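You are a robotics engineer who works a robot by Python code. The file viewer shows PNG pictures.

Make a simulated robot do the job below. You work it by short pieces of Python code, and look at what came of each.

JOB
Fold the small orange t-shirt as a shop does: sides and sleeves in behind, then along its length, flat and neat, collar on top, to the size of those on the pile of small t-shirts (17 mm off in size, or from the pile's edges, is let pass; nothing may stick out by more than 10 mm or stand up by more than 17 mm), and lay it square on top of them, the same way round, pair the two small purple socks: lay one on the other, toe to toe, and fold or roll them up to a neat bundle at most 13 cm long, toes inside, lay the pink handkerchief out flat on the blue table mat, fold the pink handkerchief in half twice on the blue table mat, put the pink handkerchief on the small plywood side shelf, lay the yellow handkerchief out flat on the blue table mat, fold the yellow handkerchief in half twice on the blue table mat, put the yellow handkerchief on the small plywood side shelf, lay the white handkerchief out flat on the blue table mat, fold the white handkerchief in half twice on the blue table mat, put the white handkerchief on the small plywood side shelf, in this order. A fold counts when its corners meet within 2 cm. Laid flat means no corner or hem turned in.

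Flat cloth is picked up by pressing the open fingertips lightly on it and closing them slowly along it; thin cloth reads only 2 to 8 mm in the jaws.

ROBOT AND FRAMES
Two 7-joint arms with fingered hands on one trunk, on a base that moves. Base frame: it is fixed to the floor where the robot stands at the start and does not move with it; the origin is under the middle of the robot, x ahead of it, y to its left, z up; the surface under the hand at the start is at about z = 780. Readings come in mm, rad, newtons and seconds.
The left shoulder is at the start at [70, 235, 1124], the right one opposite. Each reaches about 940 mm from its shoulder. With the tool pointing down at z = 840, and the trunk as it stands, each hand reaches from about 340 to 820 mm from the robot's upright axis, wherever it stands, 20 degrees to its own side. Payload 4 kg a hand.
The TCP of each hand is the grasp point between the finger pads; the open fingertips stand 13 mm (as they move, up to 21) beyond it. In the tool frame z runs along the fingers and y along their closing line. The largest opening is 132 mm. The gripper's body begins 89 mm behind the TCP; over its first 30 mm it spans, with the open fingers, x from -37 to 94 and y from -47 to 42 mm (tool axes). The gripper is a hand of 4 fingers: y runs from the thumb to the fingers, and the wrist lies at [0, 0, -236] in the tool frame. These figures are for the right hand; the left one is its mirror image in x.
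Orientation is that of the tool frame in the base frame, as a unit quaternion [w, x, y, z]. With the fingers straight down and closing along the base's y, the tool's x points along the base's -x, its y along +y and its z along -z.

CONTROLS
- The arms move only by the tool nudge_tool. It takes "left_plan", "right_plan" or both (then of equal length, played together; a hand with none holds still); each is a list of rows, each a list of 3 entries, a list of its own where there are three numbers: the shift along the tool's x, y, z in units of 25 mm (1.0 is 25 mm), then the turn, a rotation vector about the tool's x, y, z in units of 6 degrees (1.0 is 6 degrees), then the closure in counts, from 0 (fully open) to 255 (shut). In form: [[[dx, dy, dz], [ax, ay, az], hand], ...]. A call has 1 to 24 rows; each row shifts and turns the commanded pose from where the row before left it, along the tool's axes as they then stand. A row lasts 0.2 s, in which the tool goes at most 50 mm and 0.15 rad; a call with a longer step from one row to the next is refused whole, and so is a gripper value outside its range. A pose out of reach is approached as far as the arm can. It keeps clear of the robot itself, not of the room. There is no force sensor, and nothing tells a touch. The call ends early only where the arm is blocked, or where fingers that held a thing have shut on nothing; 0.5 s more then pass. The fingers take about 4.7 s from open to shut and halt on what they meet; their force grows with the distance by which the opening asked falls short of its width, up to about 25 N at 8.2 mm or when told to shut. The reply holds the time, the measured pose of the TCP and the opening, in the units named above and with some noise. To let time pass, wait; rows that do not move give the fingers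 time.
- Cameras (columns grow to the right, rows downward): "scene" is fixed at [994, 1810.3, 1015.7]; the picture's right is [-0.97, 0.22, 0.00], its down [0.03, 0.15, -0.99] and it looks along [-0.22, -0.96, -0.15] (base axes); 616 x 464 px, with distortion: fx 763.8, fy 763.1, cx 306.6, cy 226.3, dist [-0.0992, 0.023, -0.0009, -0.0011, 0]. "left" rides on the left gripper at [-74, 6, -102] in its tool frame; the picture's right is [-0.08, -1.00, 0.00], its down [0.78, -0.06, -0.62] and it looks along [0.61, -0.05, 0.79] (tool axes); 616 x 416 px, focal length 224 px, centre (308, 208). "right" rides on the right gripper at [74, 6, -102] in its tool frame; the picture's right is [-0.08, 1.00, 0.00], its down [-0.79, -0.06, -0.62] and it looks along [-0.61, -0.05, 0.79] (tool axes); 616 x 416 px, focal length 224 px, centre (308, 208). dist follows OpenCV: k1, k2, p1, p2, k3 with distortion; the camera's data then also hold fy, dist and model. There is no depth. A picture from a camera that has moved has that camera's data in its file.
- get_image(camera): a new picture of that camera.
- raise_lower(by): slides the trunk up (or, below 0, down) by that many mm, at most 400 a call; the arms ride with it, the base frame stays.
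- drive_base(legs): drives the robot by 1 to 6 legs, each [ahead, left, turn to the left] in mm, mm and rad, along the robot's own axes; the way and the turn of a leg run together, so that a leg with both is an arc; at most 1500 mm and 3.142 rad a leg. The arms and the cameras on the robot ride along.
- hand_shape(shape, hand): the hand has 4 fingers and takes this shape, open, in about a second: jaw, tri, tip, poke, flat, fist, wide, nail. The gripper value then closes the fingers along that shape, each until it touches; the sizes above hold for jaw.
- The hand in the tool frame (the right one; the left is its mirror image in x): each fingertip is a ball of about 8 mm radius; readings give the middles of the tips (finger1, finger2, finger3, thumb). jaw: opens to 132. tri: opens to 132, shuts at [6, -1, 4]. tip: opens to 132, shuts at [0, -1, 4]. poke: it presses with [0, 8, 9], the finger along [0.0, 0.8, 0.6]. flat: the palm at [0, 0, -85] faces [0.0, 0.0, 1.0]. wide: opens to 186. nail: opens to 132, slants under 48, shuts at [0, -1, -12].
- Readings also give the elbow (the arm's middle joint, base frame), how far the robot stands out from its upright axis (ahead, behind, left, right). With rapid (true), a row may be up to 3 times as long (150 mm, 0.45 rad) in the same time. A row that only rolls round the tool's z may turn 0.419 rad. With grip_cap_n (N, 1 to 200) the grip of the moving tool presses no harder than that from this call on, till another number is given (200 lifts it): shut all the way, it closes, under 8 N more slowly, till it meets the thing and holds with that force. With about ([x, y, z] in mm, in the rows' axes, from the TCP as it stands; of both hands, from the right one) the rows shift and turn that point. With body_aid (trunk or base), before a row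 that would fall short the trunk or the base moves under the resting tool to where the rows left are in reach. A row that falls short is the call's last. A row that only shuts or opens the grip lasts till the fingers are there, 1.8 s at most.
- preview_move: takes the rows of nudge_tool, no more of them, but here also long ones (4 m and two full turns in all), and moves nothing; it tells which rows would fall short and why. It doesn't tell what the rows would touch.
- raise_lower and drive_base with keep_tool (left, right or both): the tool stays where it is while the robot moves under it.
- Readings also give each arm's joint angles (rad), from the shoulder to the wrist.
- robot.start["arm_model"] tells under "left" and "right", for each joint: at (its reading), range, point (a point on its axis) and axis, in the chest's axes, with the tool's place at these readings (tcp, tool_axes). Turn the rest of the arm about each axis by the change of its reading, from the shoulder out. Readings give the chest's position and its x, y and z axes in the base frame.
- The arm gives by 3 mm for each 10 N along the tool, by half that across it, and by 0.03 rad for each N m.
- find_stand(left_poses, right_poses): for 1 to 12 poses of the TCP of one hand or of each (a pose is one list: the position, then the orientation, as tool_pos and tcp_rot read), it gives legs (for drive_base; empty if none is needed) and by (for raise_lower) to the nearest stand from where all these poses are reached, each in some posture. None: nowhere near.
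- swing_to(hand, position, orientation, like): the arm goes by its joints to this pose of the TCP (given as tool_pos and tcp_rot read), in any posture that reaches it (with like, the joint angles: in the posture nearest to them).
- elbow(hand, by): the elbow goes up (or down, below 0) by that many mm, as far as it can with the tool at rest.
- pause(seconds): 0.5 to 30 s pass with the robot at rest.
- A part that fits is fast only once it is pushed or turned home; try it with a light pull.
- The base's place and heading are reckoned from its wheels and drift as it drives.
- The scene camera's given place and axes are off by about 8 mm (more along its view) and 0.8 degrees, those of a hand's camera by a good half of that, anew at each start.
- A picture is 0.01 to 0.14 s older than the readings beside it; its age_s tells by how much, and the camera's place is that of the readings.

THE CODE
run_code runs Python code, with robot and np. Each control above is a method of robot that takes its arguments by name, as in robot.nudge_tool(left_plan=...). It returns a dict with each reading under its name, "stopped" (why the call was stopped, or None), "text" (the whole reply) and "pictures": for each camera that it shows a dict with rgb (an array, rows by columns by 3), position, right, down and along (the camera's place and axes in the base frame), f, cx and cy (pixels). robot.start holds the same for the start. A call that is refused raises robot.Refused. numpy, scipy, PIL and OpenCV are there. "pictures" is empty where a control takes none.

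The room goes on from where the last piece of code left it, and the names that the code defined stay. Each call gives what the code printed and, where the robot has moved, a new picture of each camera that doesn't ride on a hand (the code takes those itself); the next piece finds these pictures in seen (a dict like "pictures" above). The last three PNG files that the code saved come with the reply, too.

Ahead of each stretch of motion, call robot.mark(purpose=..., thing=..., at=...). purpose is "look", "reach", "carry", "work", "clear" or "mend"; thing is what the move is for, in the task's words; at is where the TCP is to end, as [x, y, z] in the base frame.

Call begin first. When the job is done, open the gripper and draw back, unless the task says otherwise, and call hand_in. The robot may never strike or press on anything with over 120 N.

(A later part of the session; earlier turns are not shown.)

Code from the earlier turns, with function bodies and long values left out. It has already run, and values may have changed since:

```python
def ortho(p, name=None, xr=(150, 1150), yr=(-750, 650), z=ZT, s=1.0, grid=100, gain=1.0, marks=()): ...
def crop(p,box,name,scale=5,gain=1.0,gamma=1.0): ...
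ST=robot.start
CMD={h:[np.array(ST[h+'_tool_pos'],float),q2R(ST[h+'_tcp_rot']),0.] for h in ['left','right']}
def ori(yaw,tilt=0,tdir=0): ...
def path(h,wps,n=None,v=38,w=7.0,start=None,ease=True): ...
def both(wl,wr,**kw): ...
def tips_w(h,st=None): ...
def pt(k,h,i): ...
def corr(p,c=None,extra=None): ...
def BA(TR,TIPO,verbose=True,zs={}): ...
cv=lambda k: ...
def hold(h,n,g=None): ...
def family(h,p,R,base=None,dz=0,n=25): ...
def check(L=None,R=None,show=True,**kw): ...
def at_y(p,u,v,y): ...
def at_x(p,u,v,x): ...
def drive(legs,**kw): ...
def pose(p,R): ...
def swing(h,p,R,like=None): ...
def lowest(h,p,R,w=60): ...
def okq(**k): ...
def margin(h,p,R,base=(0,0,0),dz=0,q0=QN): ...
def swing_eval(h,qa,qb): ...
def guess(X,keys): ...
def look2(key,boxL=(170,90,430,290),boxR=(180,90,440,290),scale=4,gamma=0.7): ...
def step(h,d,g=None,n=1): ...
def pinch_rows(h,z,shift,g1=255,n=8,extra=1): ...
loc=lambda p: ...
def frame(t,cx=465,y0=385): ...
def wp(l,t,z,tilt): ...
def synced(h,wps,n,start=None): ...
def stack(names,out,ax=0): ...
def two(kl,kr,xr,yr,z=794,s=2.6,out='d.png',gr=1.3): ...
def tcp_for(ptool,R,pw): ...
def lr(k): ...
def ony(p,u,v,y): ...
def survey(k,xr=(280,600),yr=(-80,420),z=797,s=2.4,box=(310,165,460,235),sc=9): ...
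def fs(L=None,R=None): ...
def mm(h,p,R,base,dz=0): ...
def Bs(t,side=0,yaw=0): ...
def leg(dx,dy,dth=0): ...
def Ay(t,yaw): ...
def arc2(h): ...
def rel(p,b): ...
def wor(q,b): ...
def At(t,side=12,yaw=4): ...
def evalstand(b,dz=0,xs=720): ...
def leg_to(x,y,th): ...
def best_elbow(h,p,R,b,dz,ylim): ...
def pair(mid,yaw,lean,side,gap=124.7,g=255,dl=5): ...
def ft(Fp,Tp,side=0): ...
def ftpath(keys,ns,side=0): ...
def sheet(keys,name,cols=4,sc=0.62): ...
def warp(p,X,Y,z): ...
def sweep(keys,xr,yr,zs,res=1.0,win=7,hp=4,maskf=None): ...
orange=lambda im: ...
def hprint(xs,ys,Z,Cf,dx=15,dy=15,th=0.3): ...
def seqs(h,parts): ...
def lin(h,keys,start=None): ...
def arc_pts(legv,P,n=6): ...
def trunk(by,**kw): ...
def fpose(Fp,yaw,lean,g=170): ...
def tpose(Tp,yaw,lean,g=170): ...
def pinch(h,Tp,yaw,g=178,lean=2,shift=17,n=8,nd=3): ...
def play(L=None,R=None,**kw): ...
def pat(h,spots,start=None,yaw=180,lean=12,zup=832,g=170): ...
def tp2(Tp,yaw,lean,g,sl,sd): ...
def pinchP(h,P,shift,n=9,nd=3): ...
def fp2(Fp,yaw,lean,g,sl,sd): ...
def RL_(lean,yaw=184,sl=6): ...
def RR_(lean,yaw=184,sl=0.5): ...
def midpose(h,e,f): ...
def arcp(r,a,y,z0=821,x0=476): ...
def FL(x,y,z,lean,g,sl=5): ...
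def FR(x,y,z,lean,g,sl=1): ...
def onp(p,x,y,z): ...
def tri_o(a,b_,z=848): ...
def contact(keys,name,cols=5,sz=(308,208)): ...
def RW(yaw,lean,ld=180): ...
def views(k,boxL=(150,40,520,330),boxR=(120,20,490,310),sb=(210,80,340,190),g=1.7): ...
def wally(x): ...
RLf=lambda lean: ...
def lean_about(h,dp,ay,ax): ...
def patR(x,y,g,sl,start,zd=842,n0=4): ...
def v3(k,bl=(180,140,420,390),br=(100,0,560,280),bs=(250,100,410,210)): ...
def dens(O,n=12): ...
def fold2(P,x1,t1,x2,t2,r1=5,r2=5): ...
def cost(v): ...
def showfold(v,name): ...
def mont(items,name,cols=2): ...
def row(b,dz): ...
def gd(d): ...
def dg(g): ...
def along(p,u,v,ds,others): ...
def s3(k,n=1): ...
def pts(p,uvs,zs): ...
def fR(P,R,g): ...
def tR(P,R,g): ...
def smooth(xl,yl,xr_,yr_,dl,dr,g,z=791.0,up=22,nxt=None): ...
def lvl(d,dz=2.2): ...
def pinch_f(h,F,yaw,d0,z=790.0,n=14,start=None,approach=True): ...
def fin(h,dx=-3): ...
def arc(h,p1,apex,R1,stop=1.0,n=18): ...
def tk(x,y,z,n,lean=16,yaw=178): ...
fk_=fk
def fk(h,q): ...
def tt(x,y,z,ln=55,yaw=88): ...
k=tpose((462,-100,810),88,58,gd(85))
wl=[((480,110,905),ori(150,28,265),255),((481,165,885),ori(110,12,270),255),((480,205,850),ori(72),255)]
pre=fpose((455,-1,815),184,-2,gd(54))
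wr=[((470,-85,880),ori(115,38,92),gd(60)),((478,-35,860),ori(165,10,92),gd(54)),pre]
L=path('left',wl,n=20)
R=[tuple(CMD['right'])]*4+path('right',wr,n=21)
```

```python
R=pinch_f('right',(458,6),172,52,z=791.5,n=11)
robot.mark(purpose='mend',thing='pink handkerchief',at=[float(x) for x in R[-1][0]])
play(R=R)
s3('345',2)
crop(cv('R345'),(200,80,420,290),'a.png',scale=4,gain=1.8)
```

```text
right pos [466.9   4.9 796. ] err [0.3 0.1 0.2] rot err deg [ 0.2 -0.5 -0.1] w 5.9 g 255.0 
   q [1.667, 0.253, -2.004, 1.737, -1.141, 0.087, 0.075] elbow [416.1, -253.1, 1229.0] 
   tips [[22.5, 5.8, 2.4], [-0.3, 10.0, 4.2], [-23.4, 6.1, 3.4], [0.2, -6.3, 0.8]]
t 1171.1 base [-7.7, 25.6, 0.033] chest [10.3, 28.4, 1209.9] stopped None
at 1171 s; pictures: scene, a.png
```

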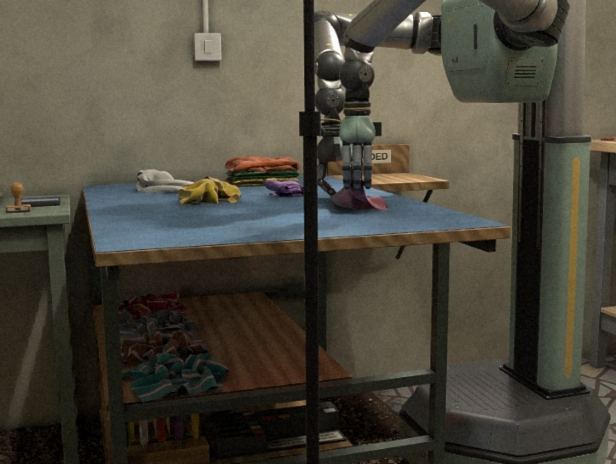

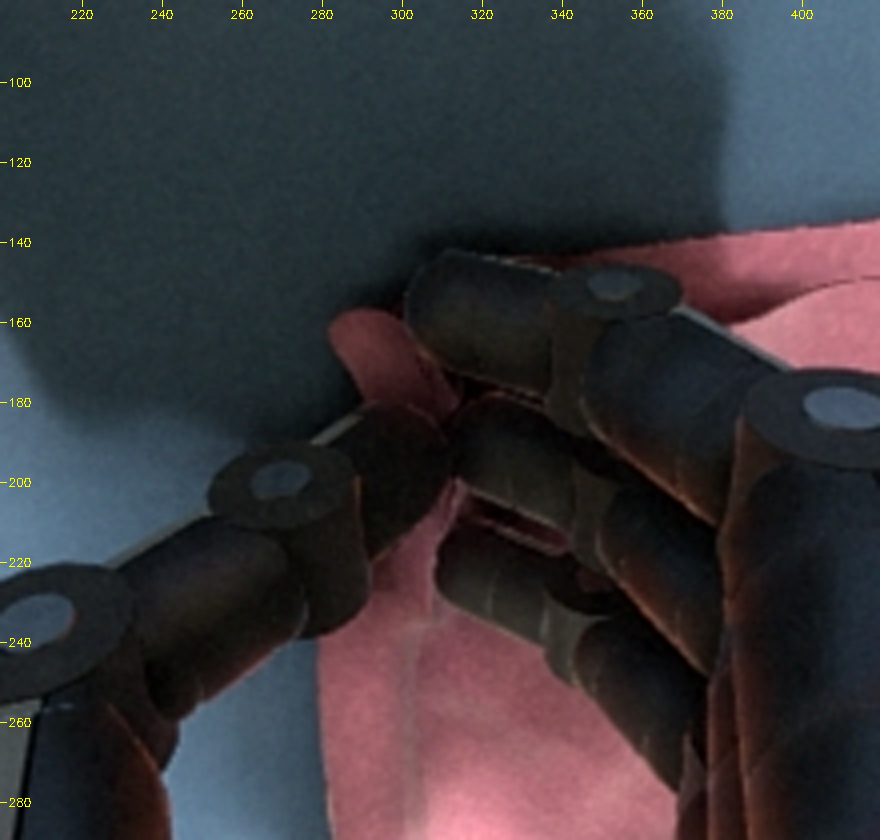

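```python
wl=[((470,212,885),ori(68),255),((440,222,965),ori(60),255)]
wr=[((462,4,850),ori(175),255),((440,-6,965),ori(180),255)]
L,R=both(wl,wr,n=14)
robot.mark(purpose='mend',thing='pink handkerchief',at=[440,-6,965])
play(L=L,R=R); robot.pause(seconds=1)
s3('346',1); lr('346')
crop(cv('S346'),(320,110,430,220),'c.png',scale=9,gain=1.4)
```

```text
left pos [440.1 223.5 964.5] err [ 0.1  1.5 -0.5] rot err deg [-0.1  0.4  0.1] w 0.7 g 255 
   q [2.213, 0.653, -2.129, 2.166, -1.175, 0.33, -2.26] elbow [291.9, 463.0, 1371.1] 
   tips [[-23.4, 3.7, 3.0], [0.4, 12.3, 6.7], [23.3, 4.7, 3.0], [0.5, -4.9, 1.3]]
right pos [438.4  -4.9 963. ] err [-1.6  1.1 -2. ] rot err deg [-0.  -0.2  0. ] w 0.0 g 255 
   q [2.042, 0.335, -1.876, 2.042, -1.241, 0.316, 0.157] elbow [379.0, -281.0, 1354.0] 
   tips [[22.8, 3.9, 3.2], [-0.2, 12.1, 6.4], [-23.1, 4.0, 3.1], [0.0, -5.3, 0.8]]
t 1174.5 base [-7.8, 25.6, 0.033] chest [9.6, 28.1, 1210.0] stopped None
at 1176 s; pictures: scene, lr.png, c.png
```

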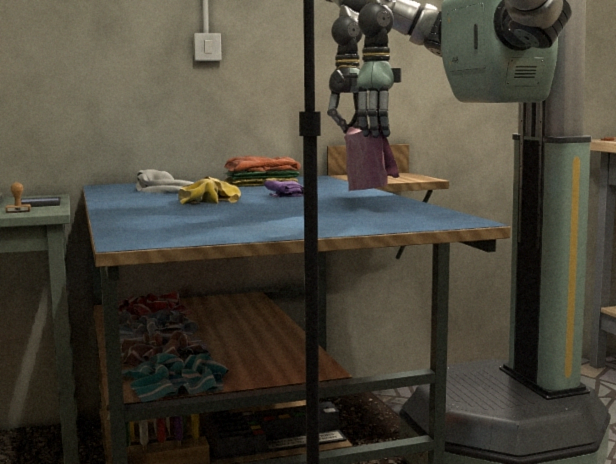

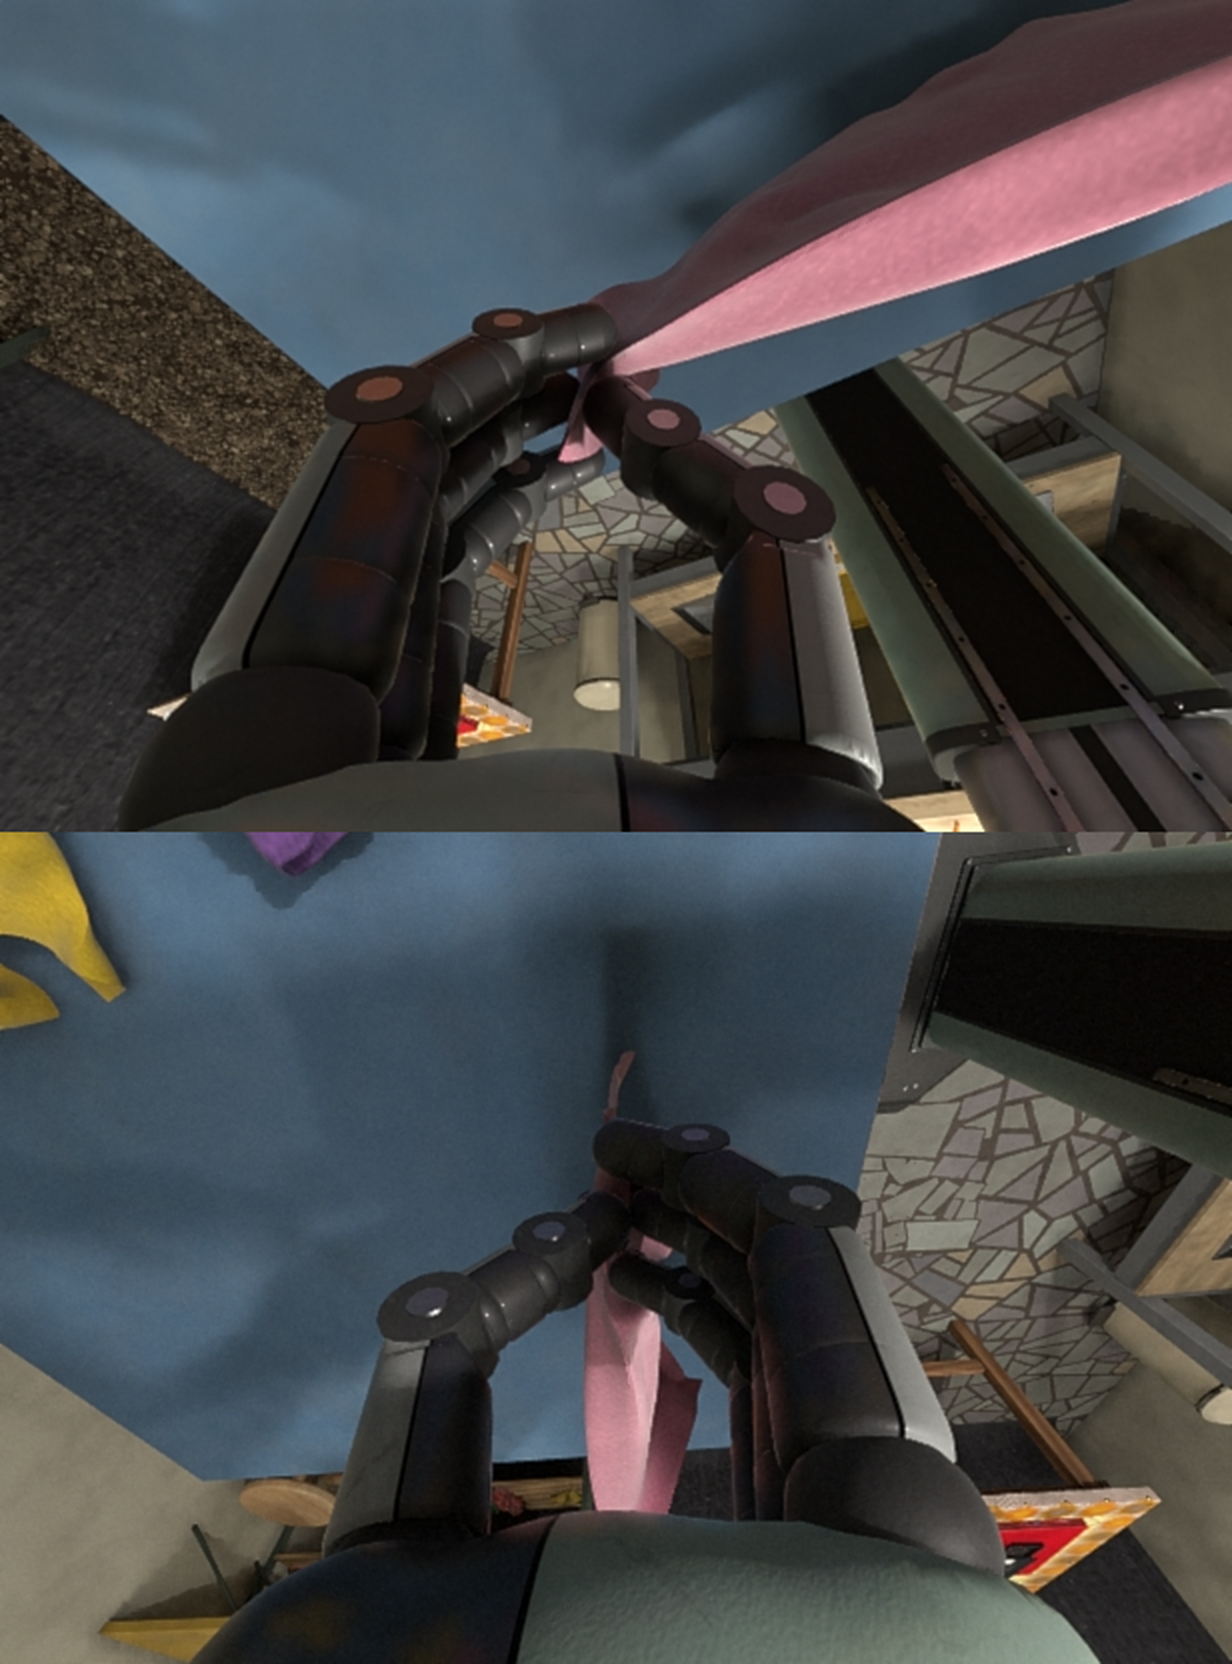

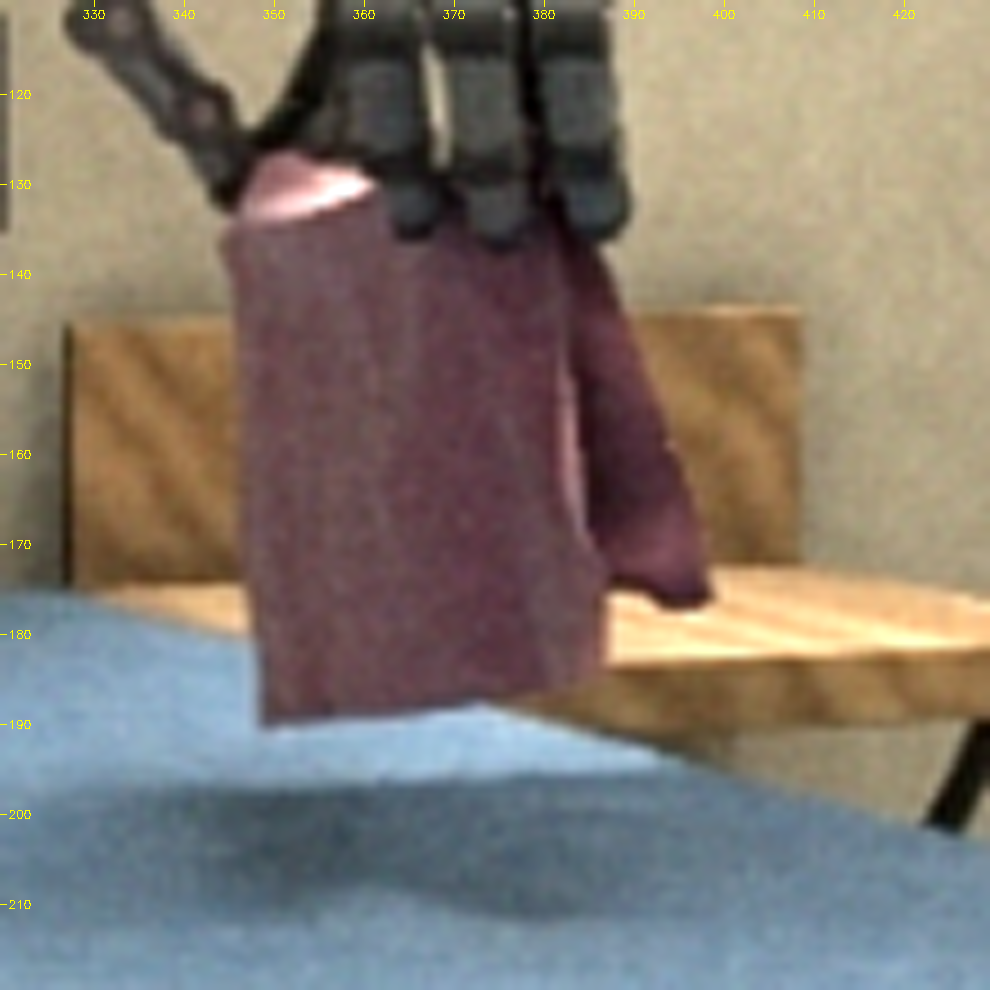

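```python
B=ST['robot x, y, heading']
print([[mm('right',np.array([452,y,815.]),ori(92,t,272),B) for t in (0,10,20)] for y in (170,190,210)])
wl=[((402,205,945),ori(60),255),((410,205,905),ori(60),255),((470,205,845),ori(62),255),((522,205,803),ori(66),255)]
wr=[((400,-25,945),ori(180),255),((408,-25,905),ori(180),255),((466,-25,845),ori(180),255),((516,-25,803),ori(180),255)]
L,R=both(wl,wr,n=20)
robot.mark(purpose='mend',thing='pink handkerchief',at=[516,-25,803])
play(L=L,R=R)
s3('347',2); lr('347')
crop(cv('S347'),(300,160,430,220),'c.png',scale=9,gain=1.3)
```

```text
[[0.17, 0.0, -0.43], [0.11, -0.11, -0.57], [0.05, -0.26, -0.71]]
left pos [521.6 205.5 802.8] err [-0.4  0.5 -0.2] rot err deg [-0.1  0.1 -0.2] w 0.7 g 255 
   q [1.834, 0.442, -2.257, 1.745, -0.967, 0.129, -2.335] elbow [369.2, 402.0, 1275.0] 
   tips [[-23.4, 3.7, 3.0], [0.4, 12.3, 6.7], [23.3, 4.7, 3.0], [0.5, -4.9, 1.3]]
right pos [514.1 -24.3 802.2] err [-1.9  0.7 -0.8] rot err deg [-0.2  0.   0. ] w 0.0 g 255 
   q [1.745, 0.271, -2.107, 1.695, -1.066, 0.094, -0.131] elbow [413.1, -261.0, 1254.1] 
   tips [[22.8, 3.9, 3.2], [-0.2, 12.1, 6.4], [-23.1, 4.0, 3.1], [0.0, -5.3, 0.8]]
t 1180.2 base [-7.8, 25.6, 0.033] chest [10.6, 27.9, 1211.1] stopped None
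at 1180 s; pictures: scene, lr.png, c.png
```

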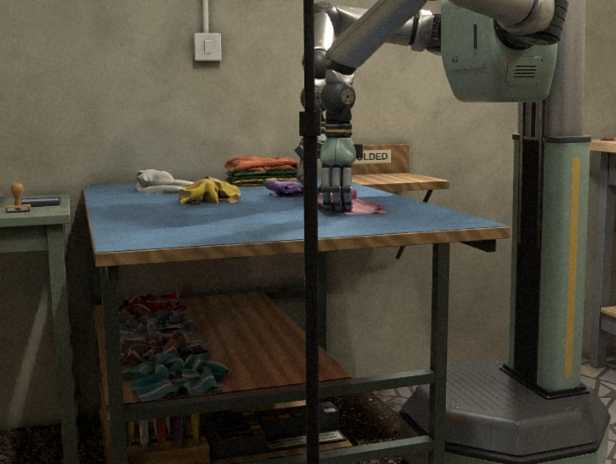

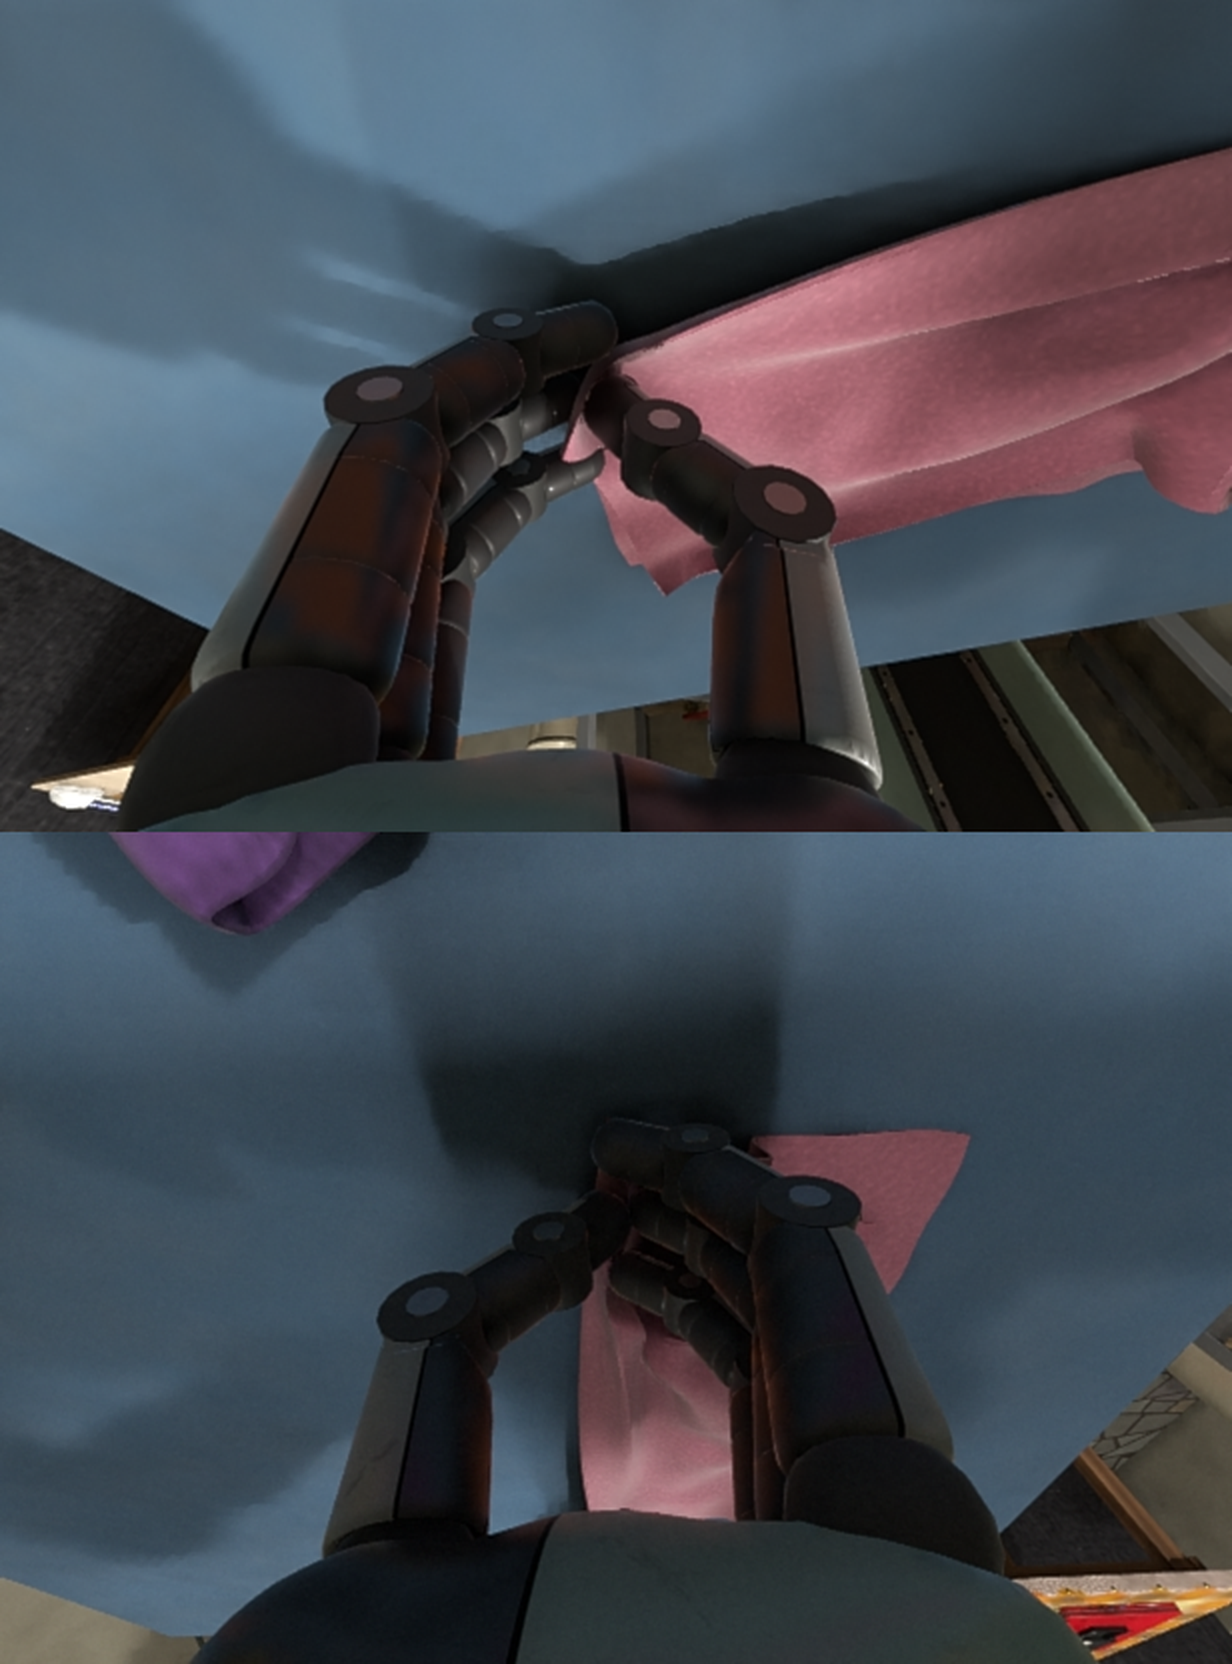

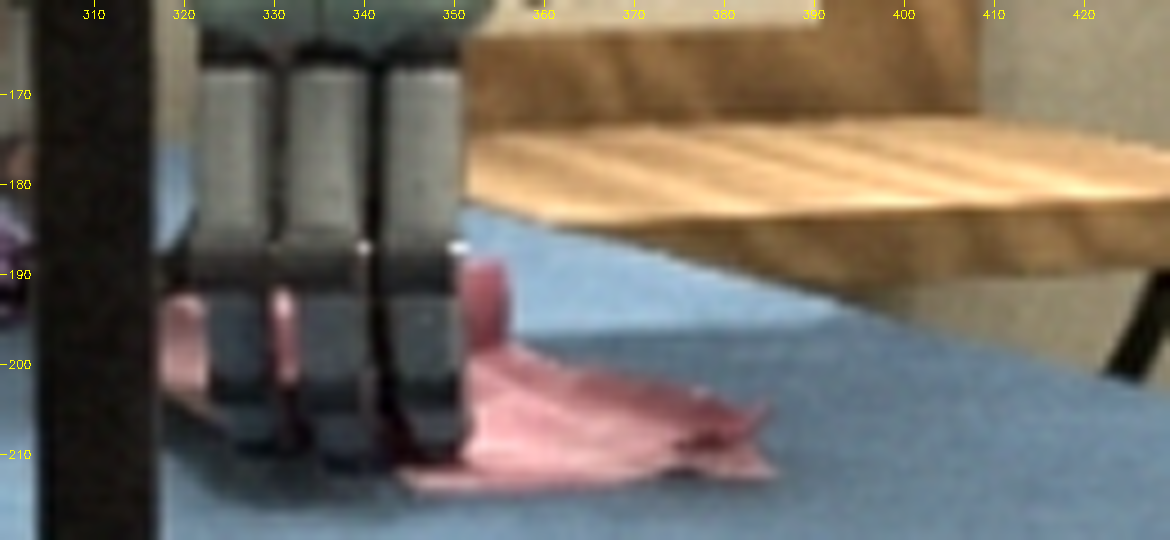

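```python
TL=CMD['left'][0]+CMD['left'][1].apply([0,-9.7,3.8]); FR=CMD['right'][0]+CMD['right'][1].apply([0,8.3,5])
g=gd(60)
kl=tpose(TL+[0,0,3],66,6,g); kr=fpose(FR+[0,0,3],180,6,g)
L=lin('left',[kl+(7,)]); R=lin('right',[kr+(7,)])
L+=path('left',[(kl[0]+[0,0,35],kl[1],g),((490,240,890),ori(130),g),((470,245,905),ori(180),g)],n=16,start=kl)
R+=path('right',[(kr[0]+[0,0,35],kr[1],g),((490,-50,900),ori(180),g)],n=10,start=kr)
robot.mark(purpose='clear',thing='pink handkerchief',at=[490,-50,900])
play(L=L,R=R)
s3('348',3); lr('348')
two('L348','R348',(360,570),(-90,260),z=787,s=3,out='a.png',gr=1.5)
crop(cv('S348'),(300,170,400,220),'c.png',scale=12,gain=1.3)
```

```text
left pos [469.1 246.4 904.6] err [-0.9  1.4 -0.4] rot err deg [-0.  -0.   0.2] w 41.6 g 173.86363636363637 
   q [1.953, 0.716, -2.026, 2.039, -1.264, 0.154, -0.321] elbow [312.9, 480.9, 1301.0] 
   tips [[-23.4, 28.8, 4.6], [0.2, 29.2, 4.2], [22.3, 29.4, 4.4], [-0.3, -29.6, 3.8]]
right pos [488.8 -50.  898.3] err [-1.2 -0.  -1.7] rot err deg [-0.2 -0.2 -0.3] w 42.3 g 173.86363636363637 
   q [1.939, 0.403, -2.021, 1.923, -1.176, 0.197, -0.045] elbow [387.9, -305.1, 1316.0] 
   tips [[22.9, 28.6, 4.5], [-0.7, 29.2, 5.3], [-23.0, 29.4, 4.9], [0.9, -30.0, 4.2]]
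t 1185.2 base [-7.8, 25.6, 0.033] chest [10.3, 28.2, 1210.4] stopped None
at 1185 s; pictures: scene, _b.png, a.png, c.png
```

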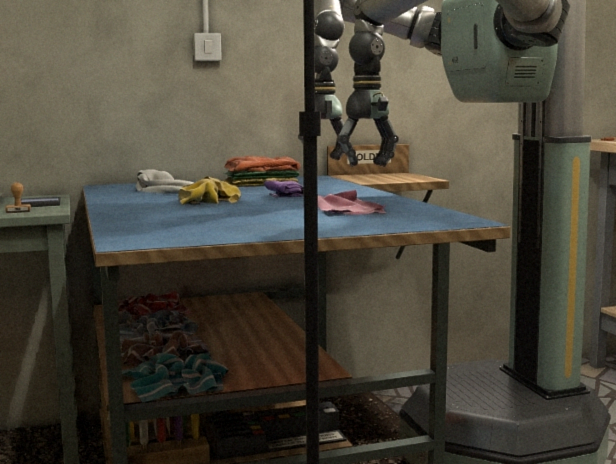

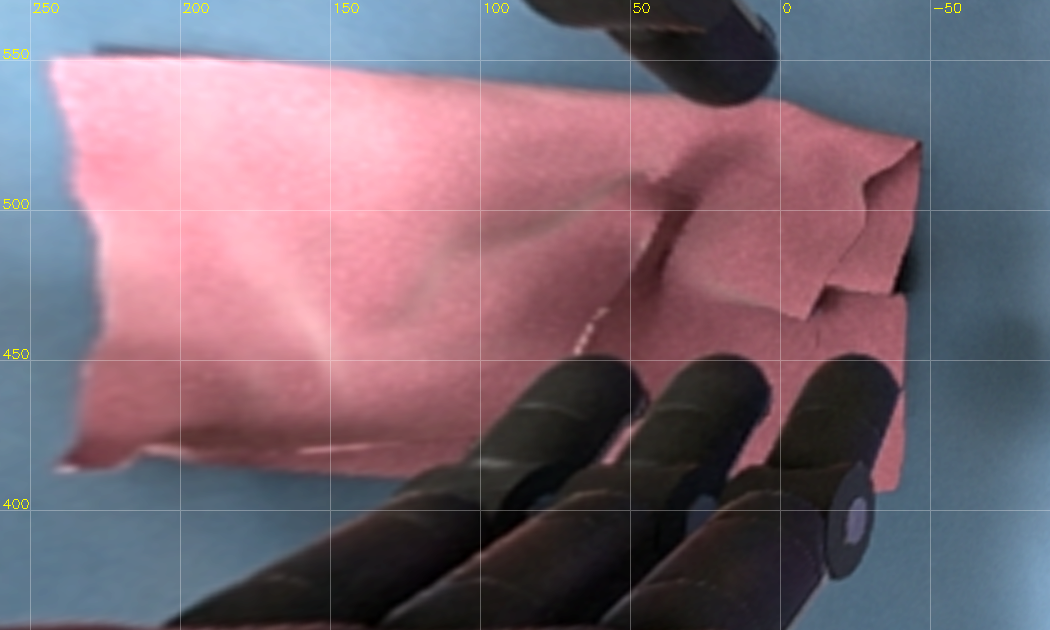

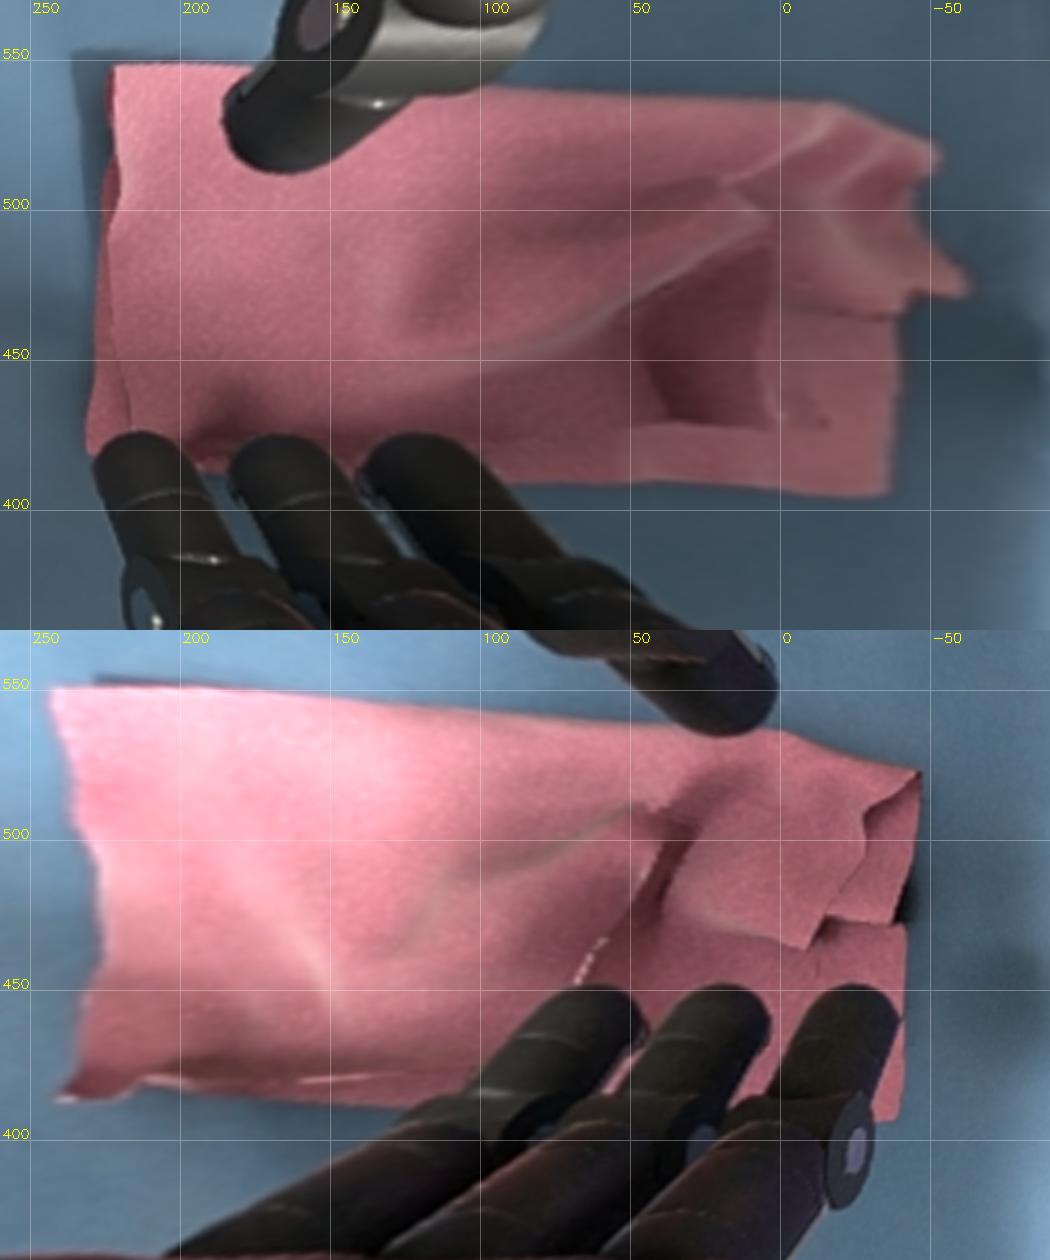

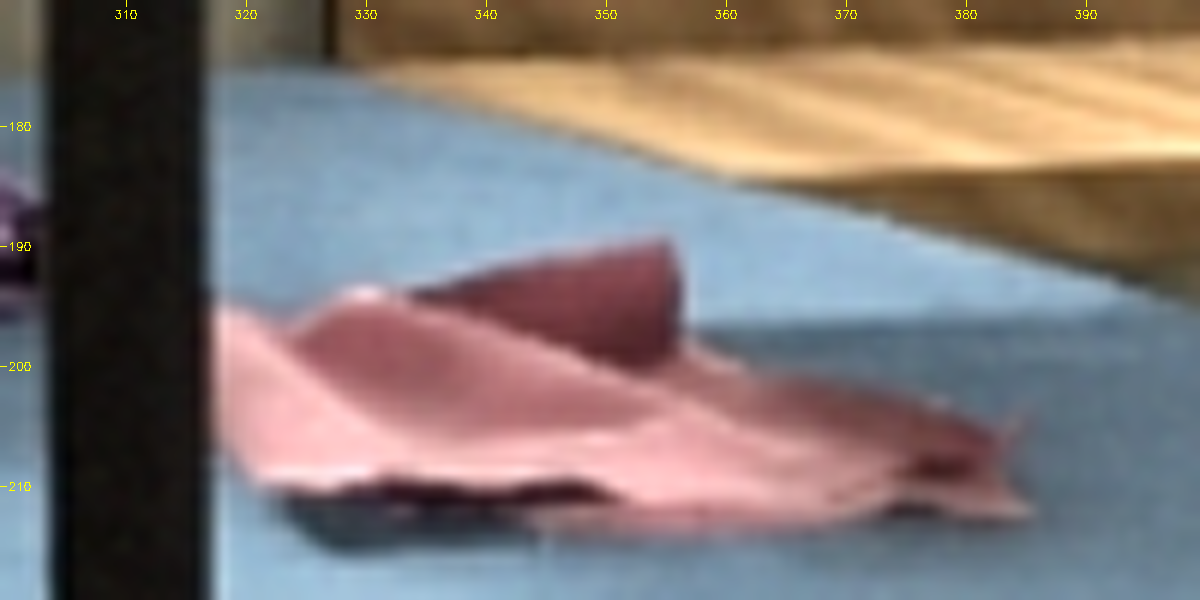

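```python
s3('349',5)
crop(cv('R349'),(215,100,430,290),'a.png',scale=5,gain=1.6)
crop(cv('L349'),(240,150,420,330),'b.png',scale=6,gain=1.5)
```

```text
at 1185 s; pictures: a.png, b.png
```

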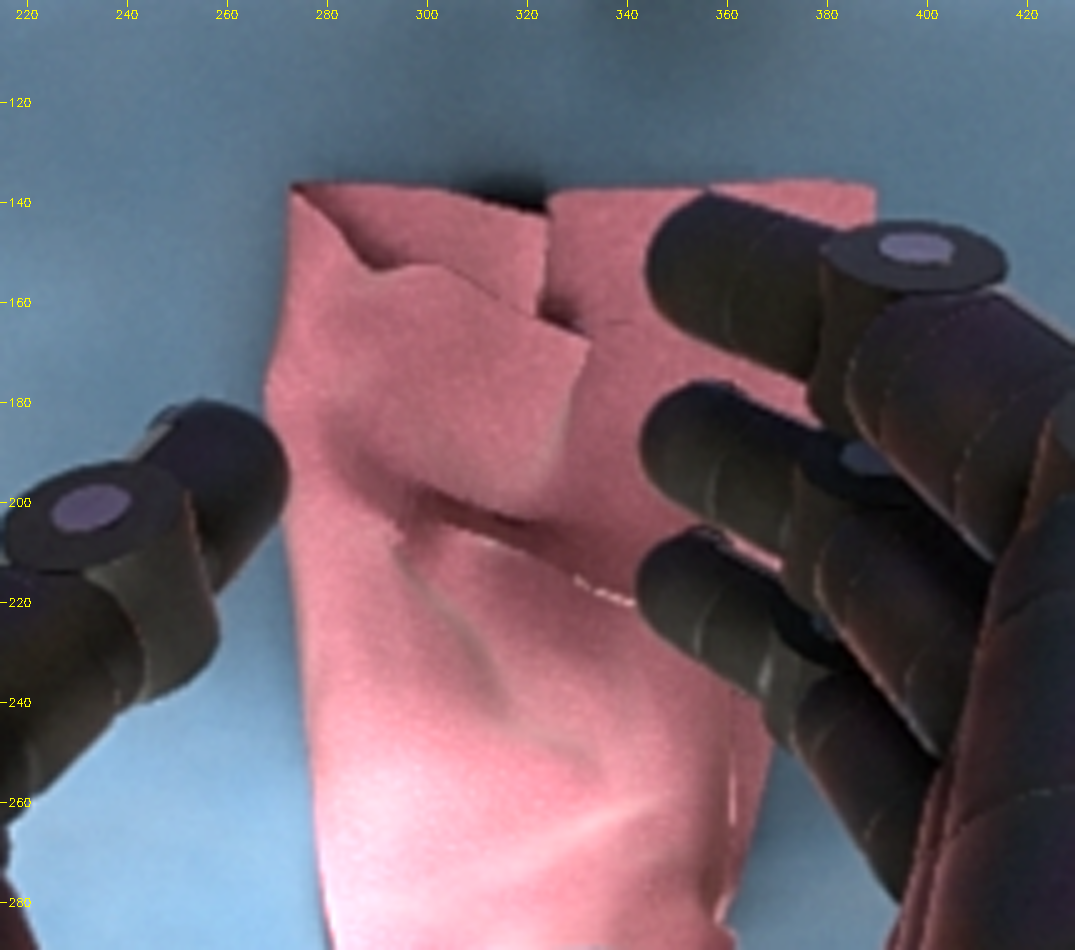

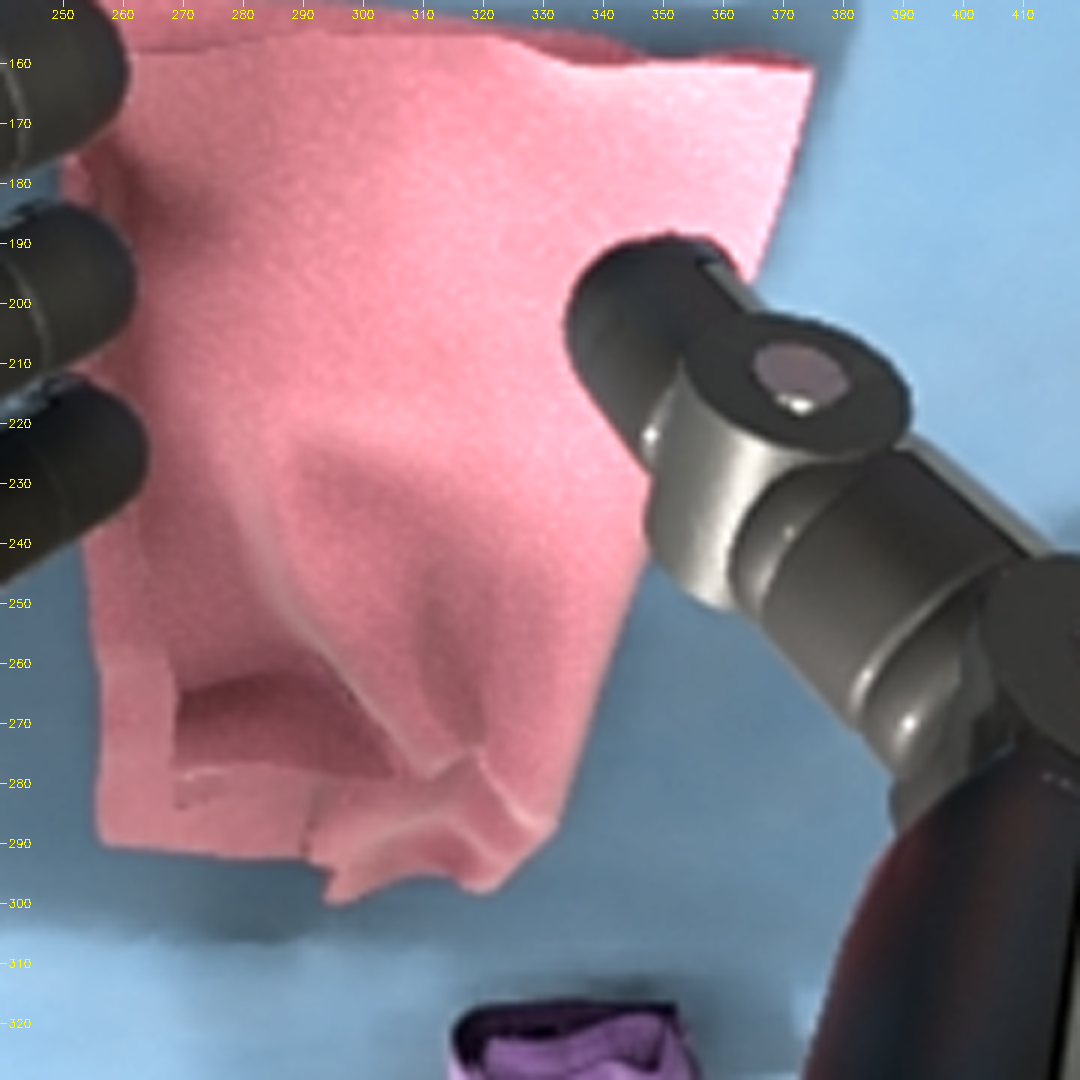

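```python
g=gd(50)
def tk(x,y,z,n,lean=16,yaw=180,g=g): return tpose((x,y,z),yaw,lean,g)+(n,)
R=lin('right',[tk(438,-1,815,6),tk(438,-1,793.8,3),tk(438,-1,793.8,1),tk(420,-26,793.8,8)])
L=lin('left',[fk_(446,183,815,6,lean=10,yaw=180,g=g),fk_(446,183,792.6,3,lean=10,yaw=180,g=g),fk_(446,183,792.6,1,lean=10,yaw=180,g=g),fk_(446,193,792.6,8,lean=10,yaw=180,g=g)])
robot.mark(purpose='mend',thing='pink handkerchief',at=[float(x) for x in R[-1][0]])
play(L=L,R=R)
print(tips_w('right')[3],tips_w('left')[:3])
s3('350',3)
two('L350','R350',(360,570),(-90,260),z=787,s=3,out='a.png',gr=1.5)
crop(cv('S350'),(300,170,400,220),'c.png',scale=12,gain=1.3)
```

```text
left pos [468.6 193.6 801.5] err [-0.5  0.6 -0.2] rot err deg [-0.1  0.   0.2] w 33.2 g 193.1818181818182 
   q [1.726, 0.576, -2.094, 2.056, -1.087, -0.265, -0.18] elbow [354.2, 441.2, 1241.0] 
   tips [[-22.6, 25.1, 4.8], [-0.1, 23.4, 5.4], [23.3, 23.6, 4.6], [0.1, -25.5, 3.5]]
right pos [395.1 -24.7 804.4] err [-1.2  1.3 -0.1] rot err deg [ 0.2 -0.7 -0. ] w 31.5 g 193.1818181818182 
   q [1.712, 0.316, -2.063, 1.881, -1.101, 0.25, -0.007] elbow [410.8, -275.8, 1242.0] 
   tips [[22.4, 23.9, 5.1], [0.1, 24.7, 5.6], [-23.5, 24.1, 5.2], [0.0, -25.0, 4.0]]
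t 1189.3 base [-7.8, 25.6, 0.033] chest [9.9, 28.0, 1210.1] stopped None
[418.2 -24.7 794. ] [[444.6 216.1 792.4]
 [446.5 193.6 792.1]
 [446.2 170.2 792.9]]
at 1189 s; pictures: scene, _b.png, a.png, c.png
```

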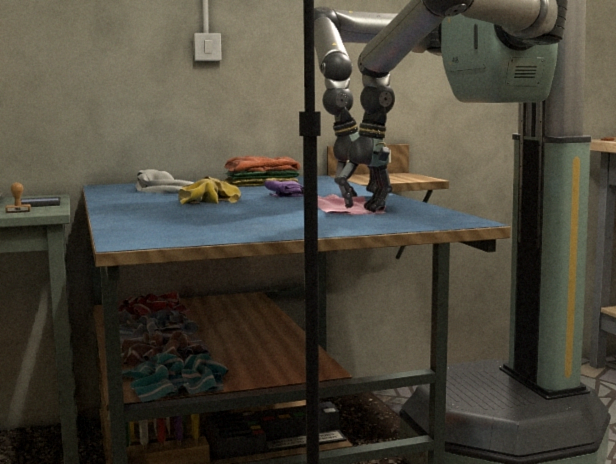

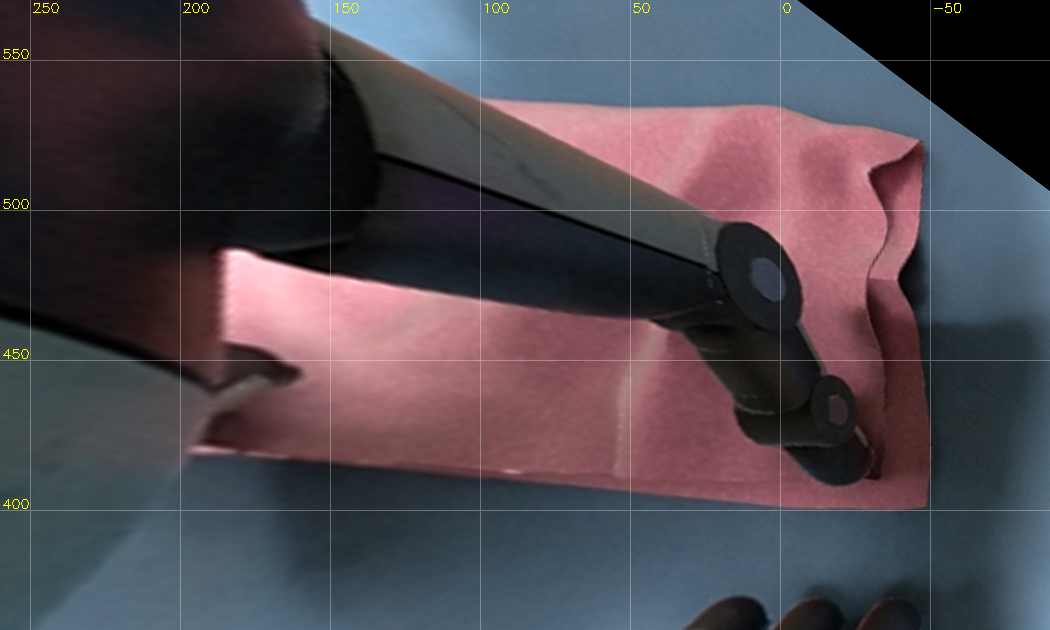

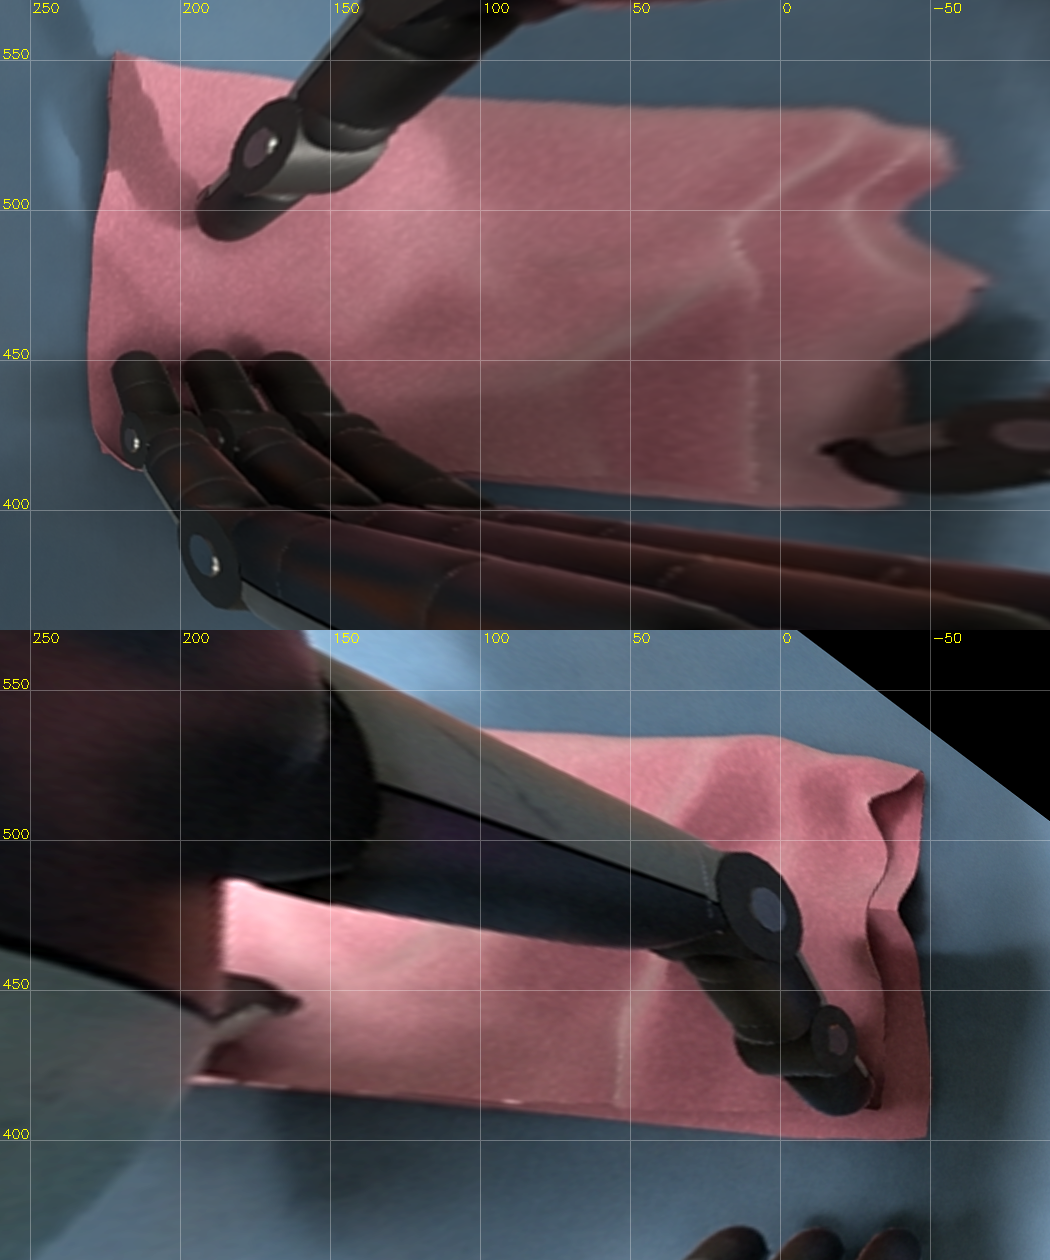

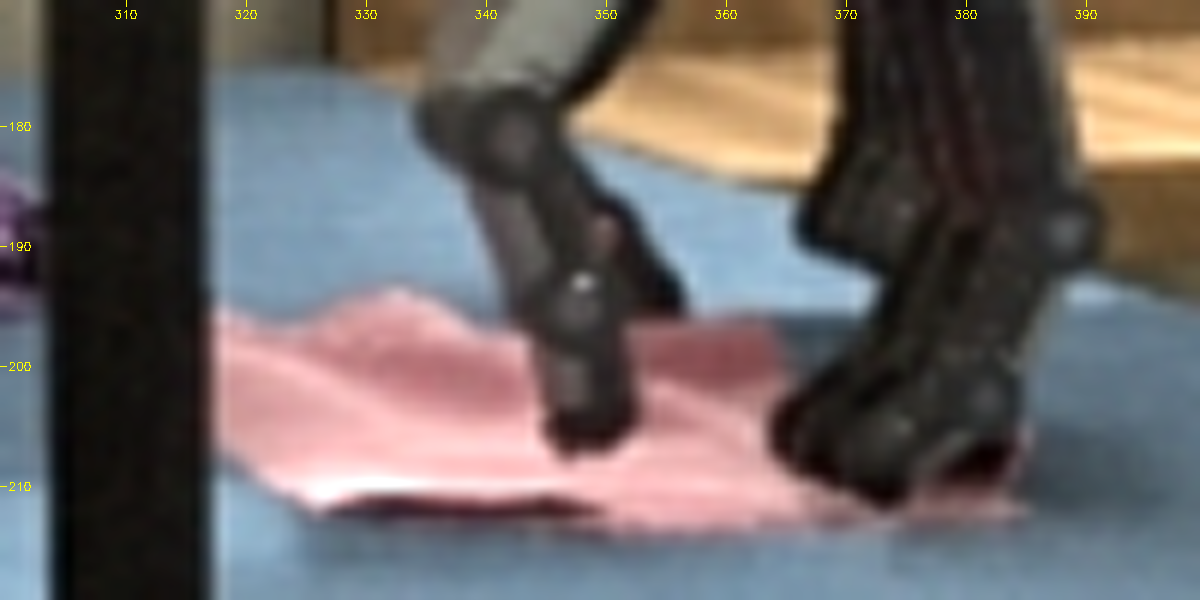

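```python
R=lin('right',[tk(413,-39,794.3,5),tk(420,-37,812,2)])
robot.mark(purpose='mend',thing='pink handkerchief',at=[float(x) for x in R[-1][0]])
L=[tuple(CMD['left'])]*5+lin('left',[fk_(446,196,815,2,lean=10,yaw=180,g=g)])
pre=fpose((424,-14,815),178,-1.4,gd(92))
R+=lin('right',[pre+(9,)],start=R[-1])
play(L=L,R=R)
s3('351',3)
two('L351','R351',(360,570),(-90,260),z=787,s=3,out='a.png',gr=1.5)
crop(cv('S351'),(300,170,400,220),'c.png',scale=12,gain=1.3)
```

```text
left pos [468.7 197.6 823. ] err [-0.4  1.6 -1.1] rot err deg [-0.1  0.   0.2] w 33.2 g 193.1818181818182 
   q [1.77, 0.6, -2.072, 2.093, -1.122, -0.23, -0.164] elbow [349.0, 448.0, 1253.9] 
   tips [[-22.6, 25.1, 4.8], [-0.1, 23.4, 5.4], [23.3, 23.6, 4.6], [0.1, -25.5, 3.5]]
right pos [467.6 -15.6 817.6] err [-1.8 -0.  -1.3] rot err deg [-0.4 -0.   0.1] w 71.8 g 112.04545454545456 
   q [1.763, 0.284, -2.054, 1.841, -1.117, 0.077, 0.024] elbow [411.0, -265.1, 1259.9] 
   tips [[24.1, 43.9, 5.1], [0.3, 43.7, 4.9], [-23.2, 44.2, 5.7], [-0.8, -45.4, 3.1]]
t 1193.0 base [-7.8, 25.6, 0.033] chest [10.5, 28.4, 1210.0] stopped None
at 1193 s; pictures: scene, _b.png, a.png, c.png
```

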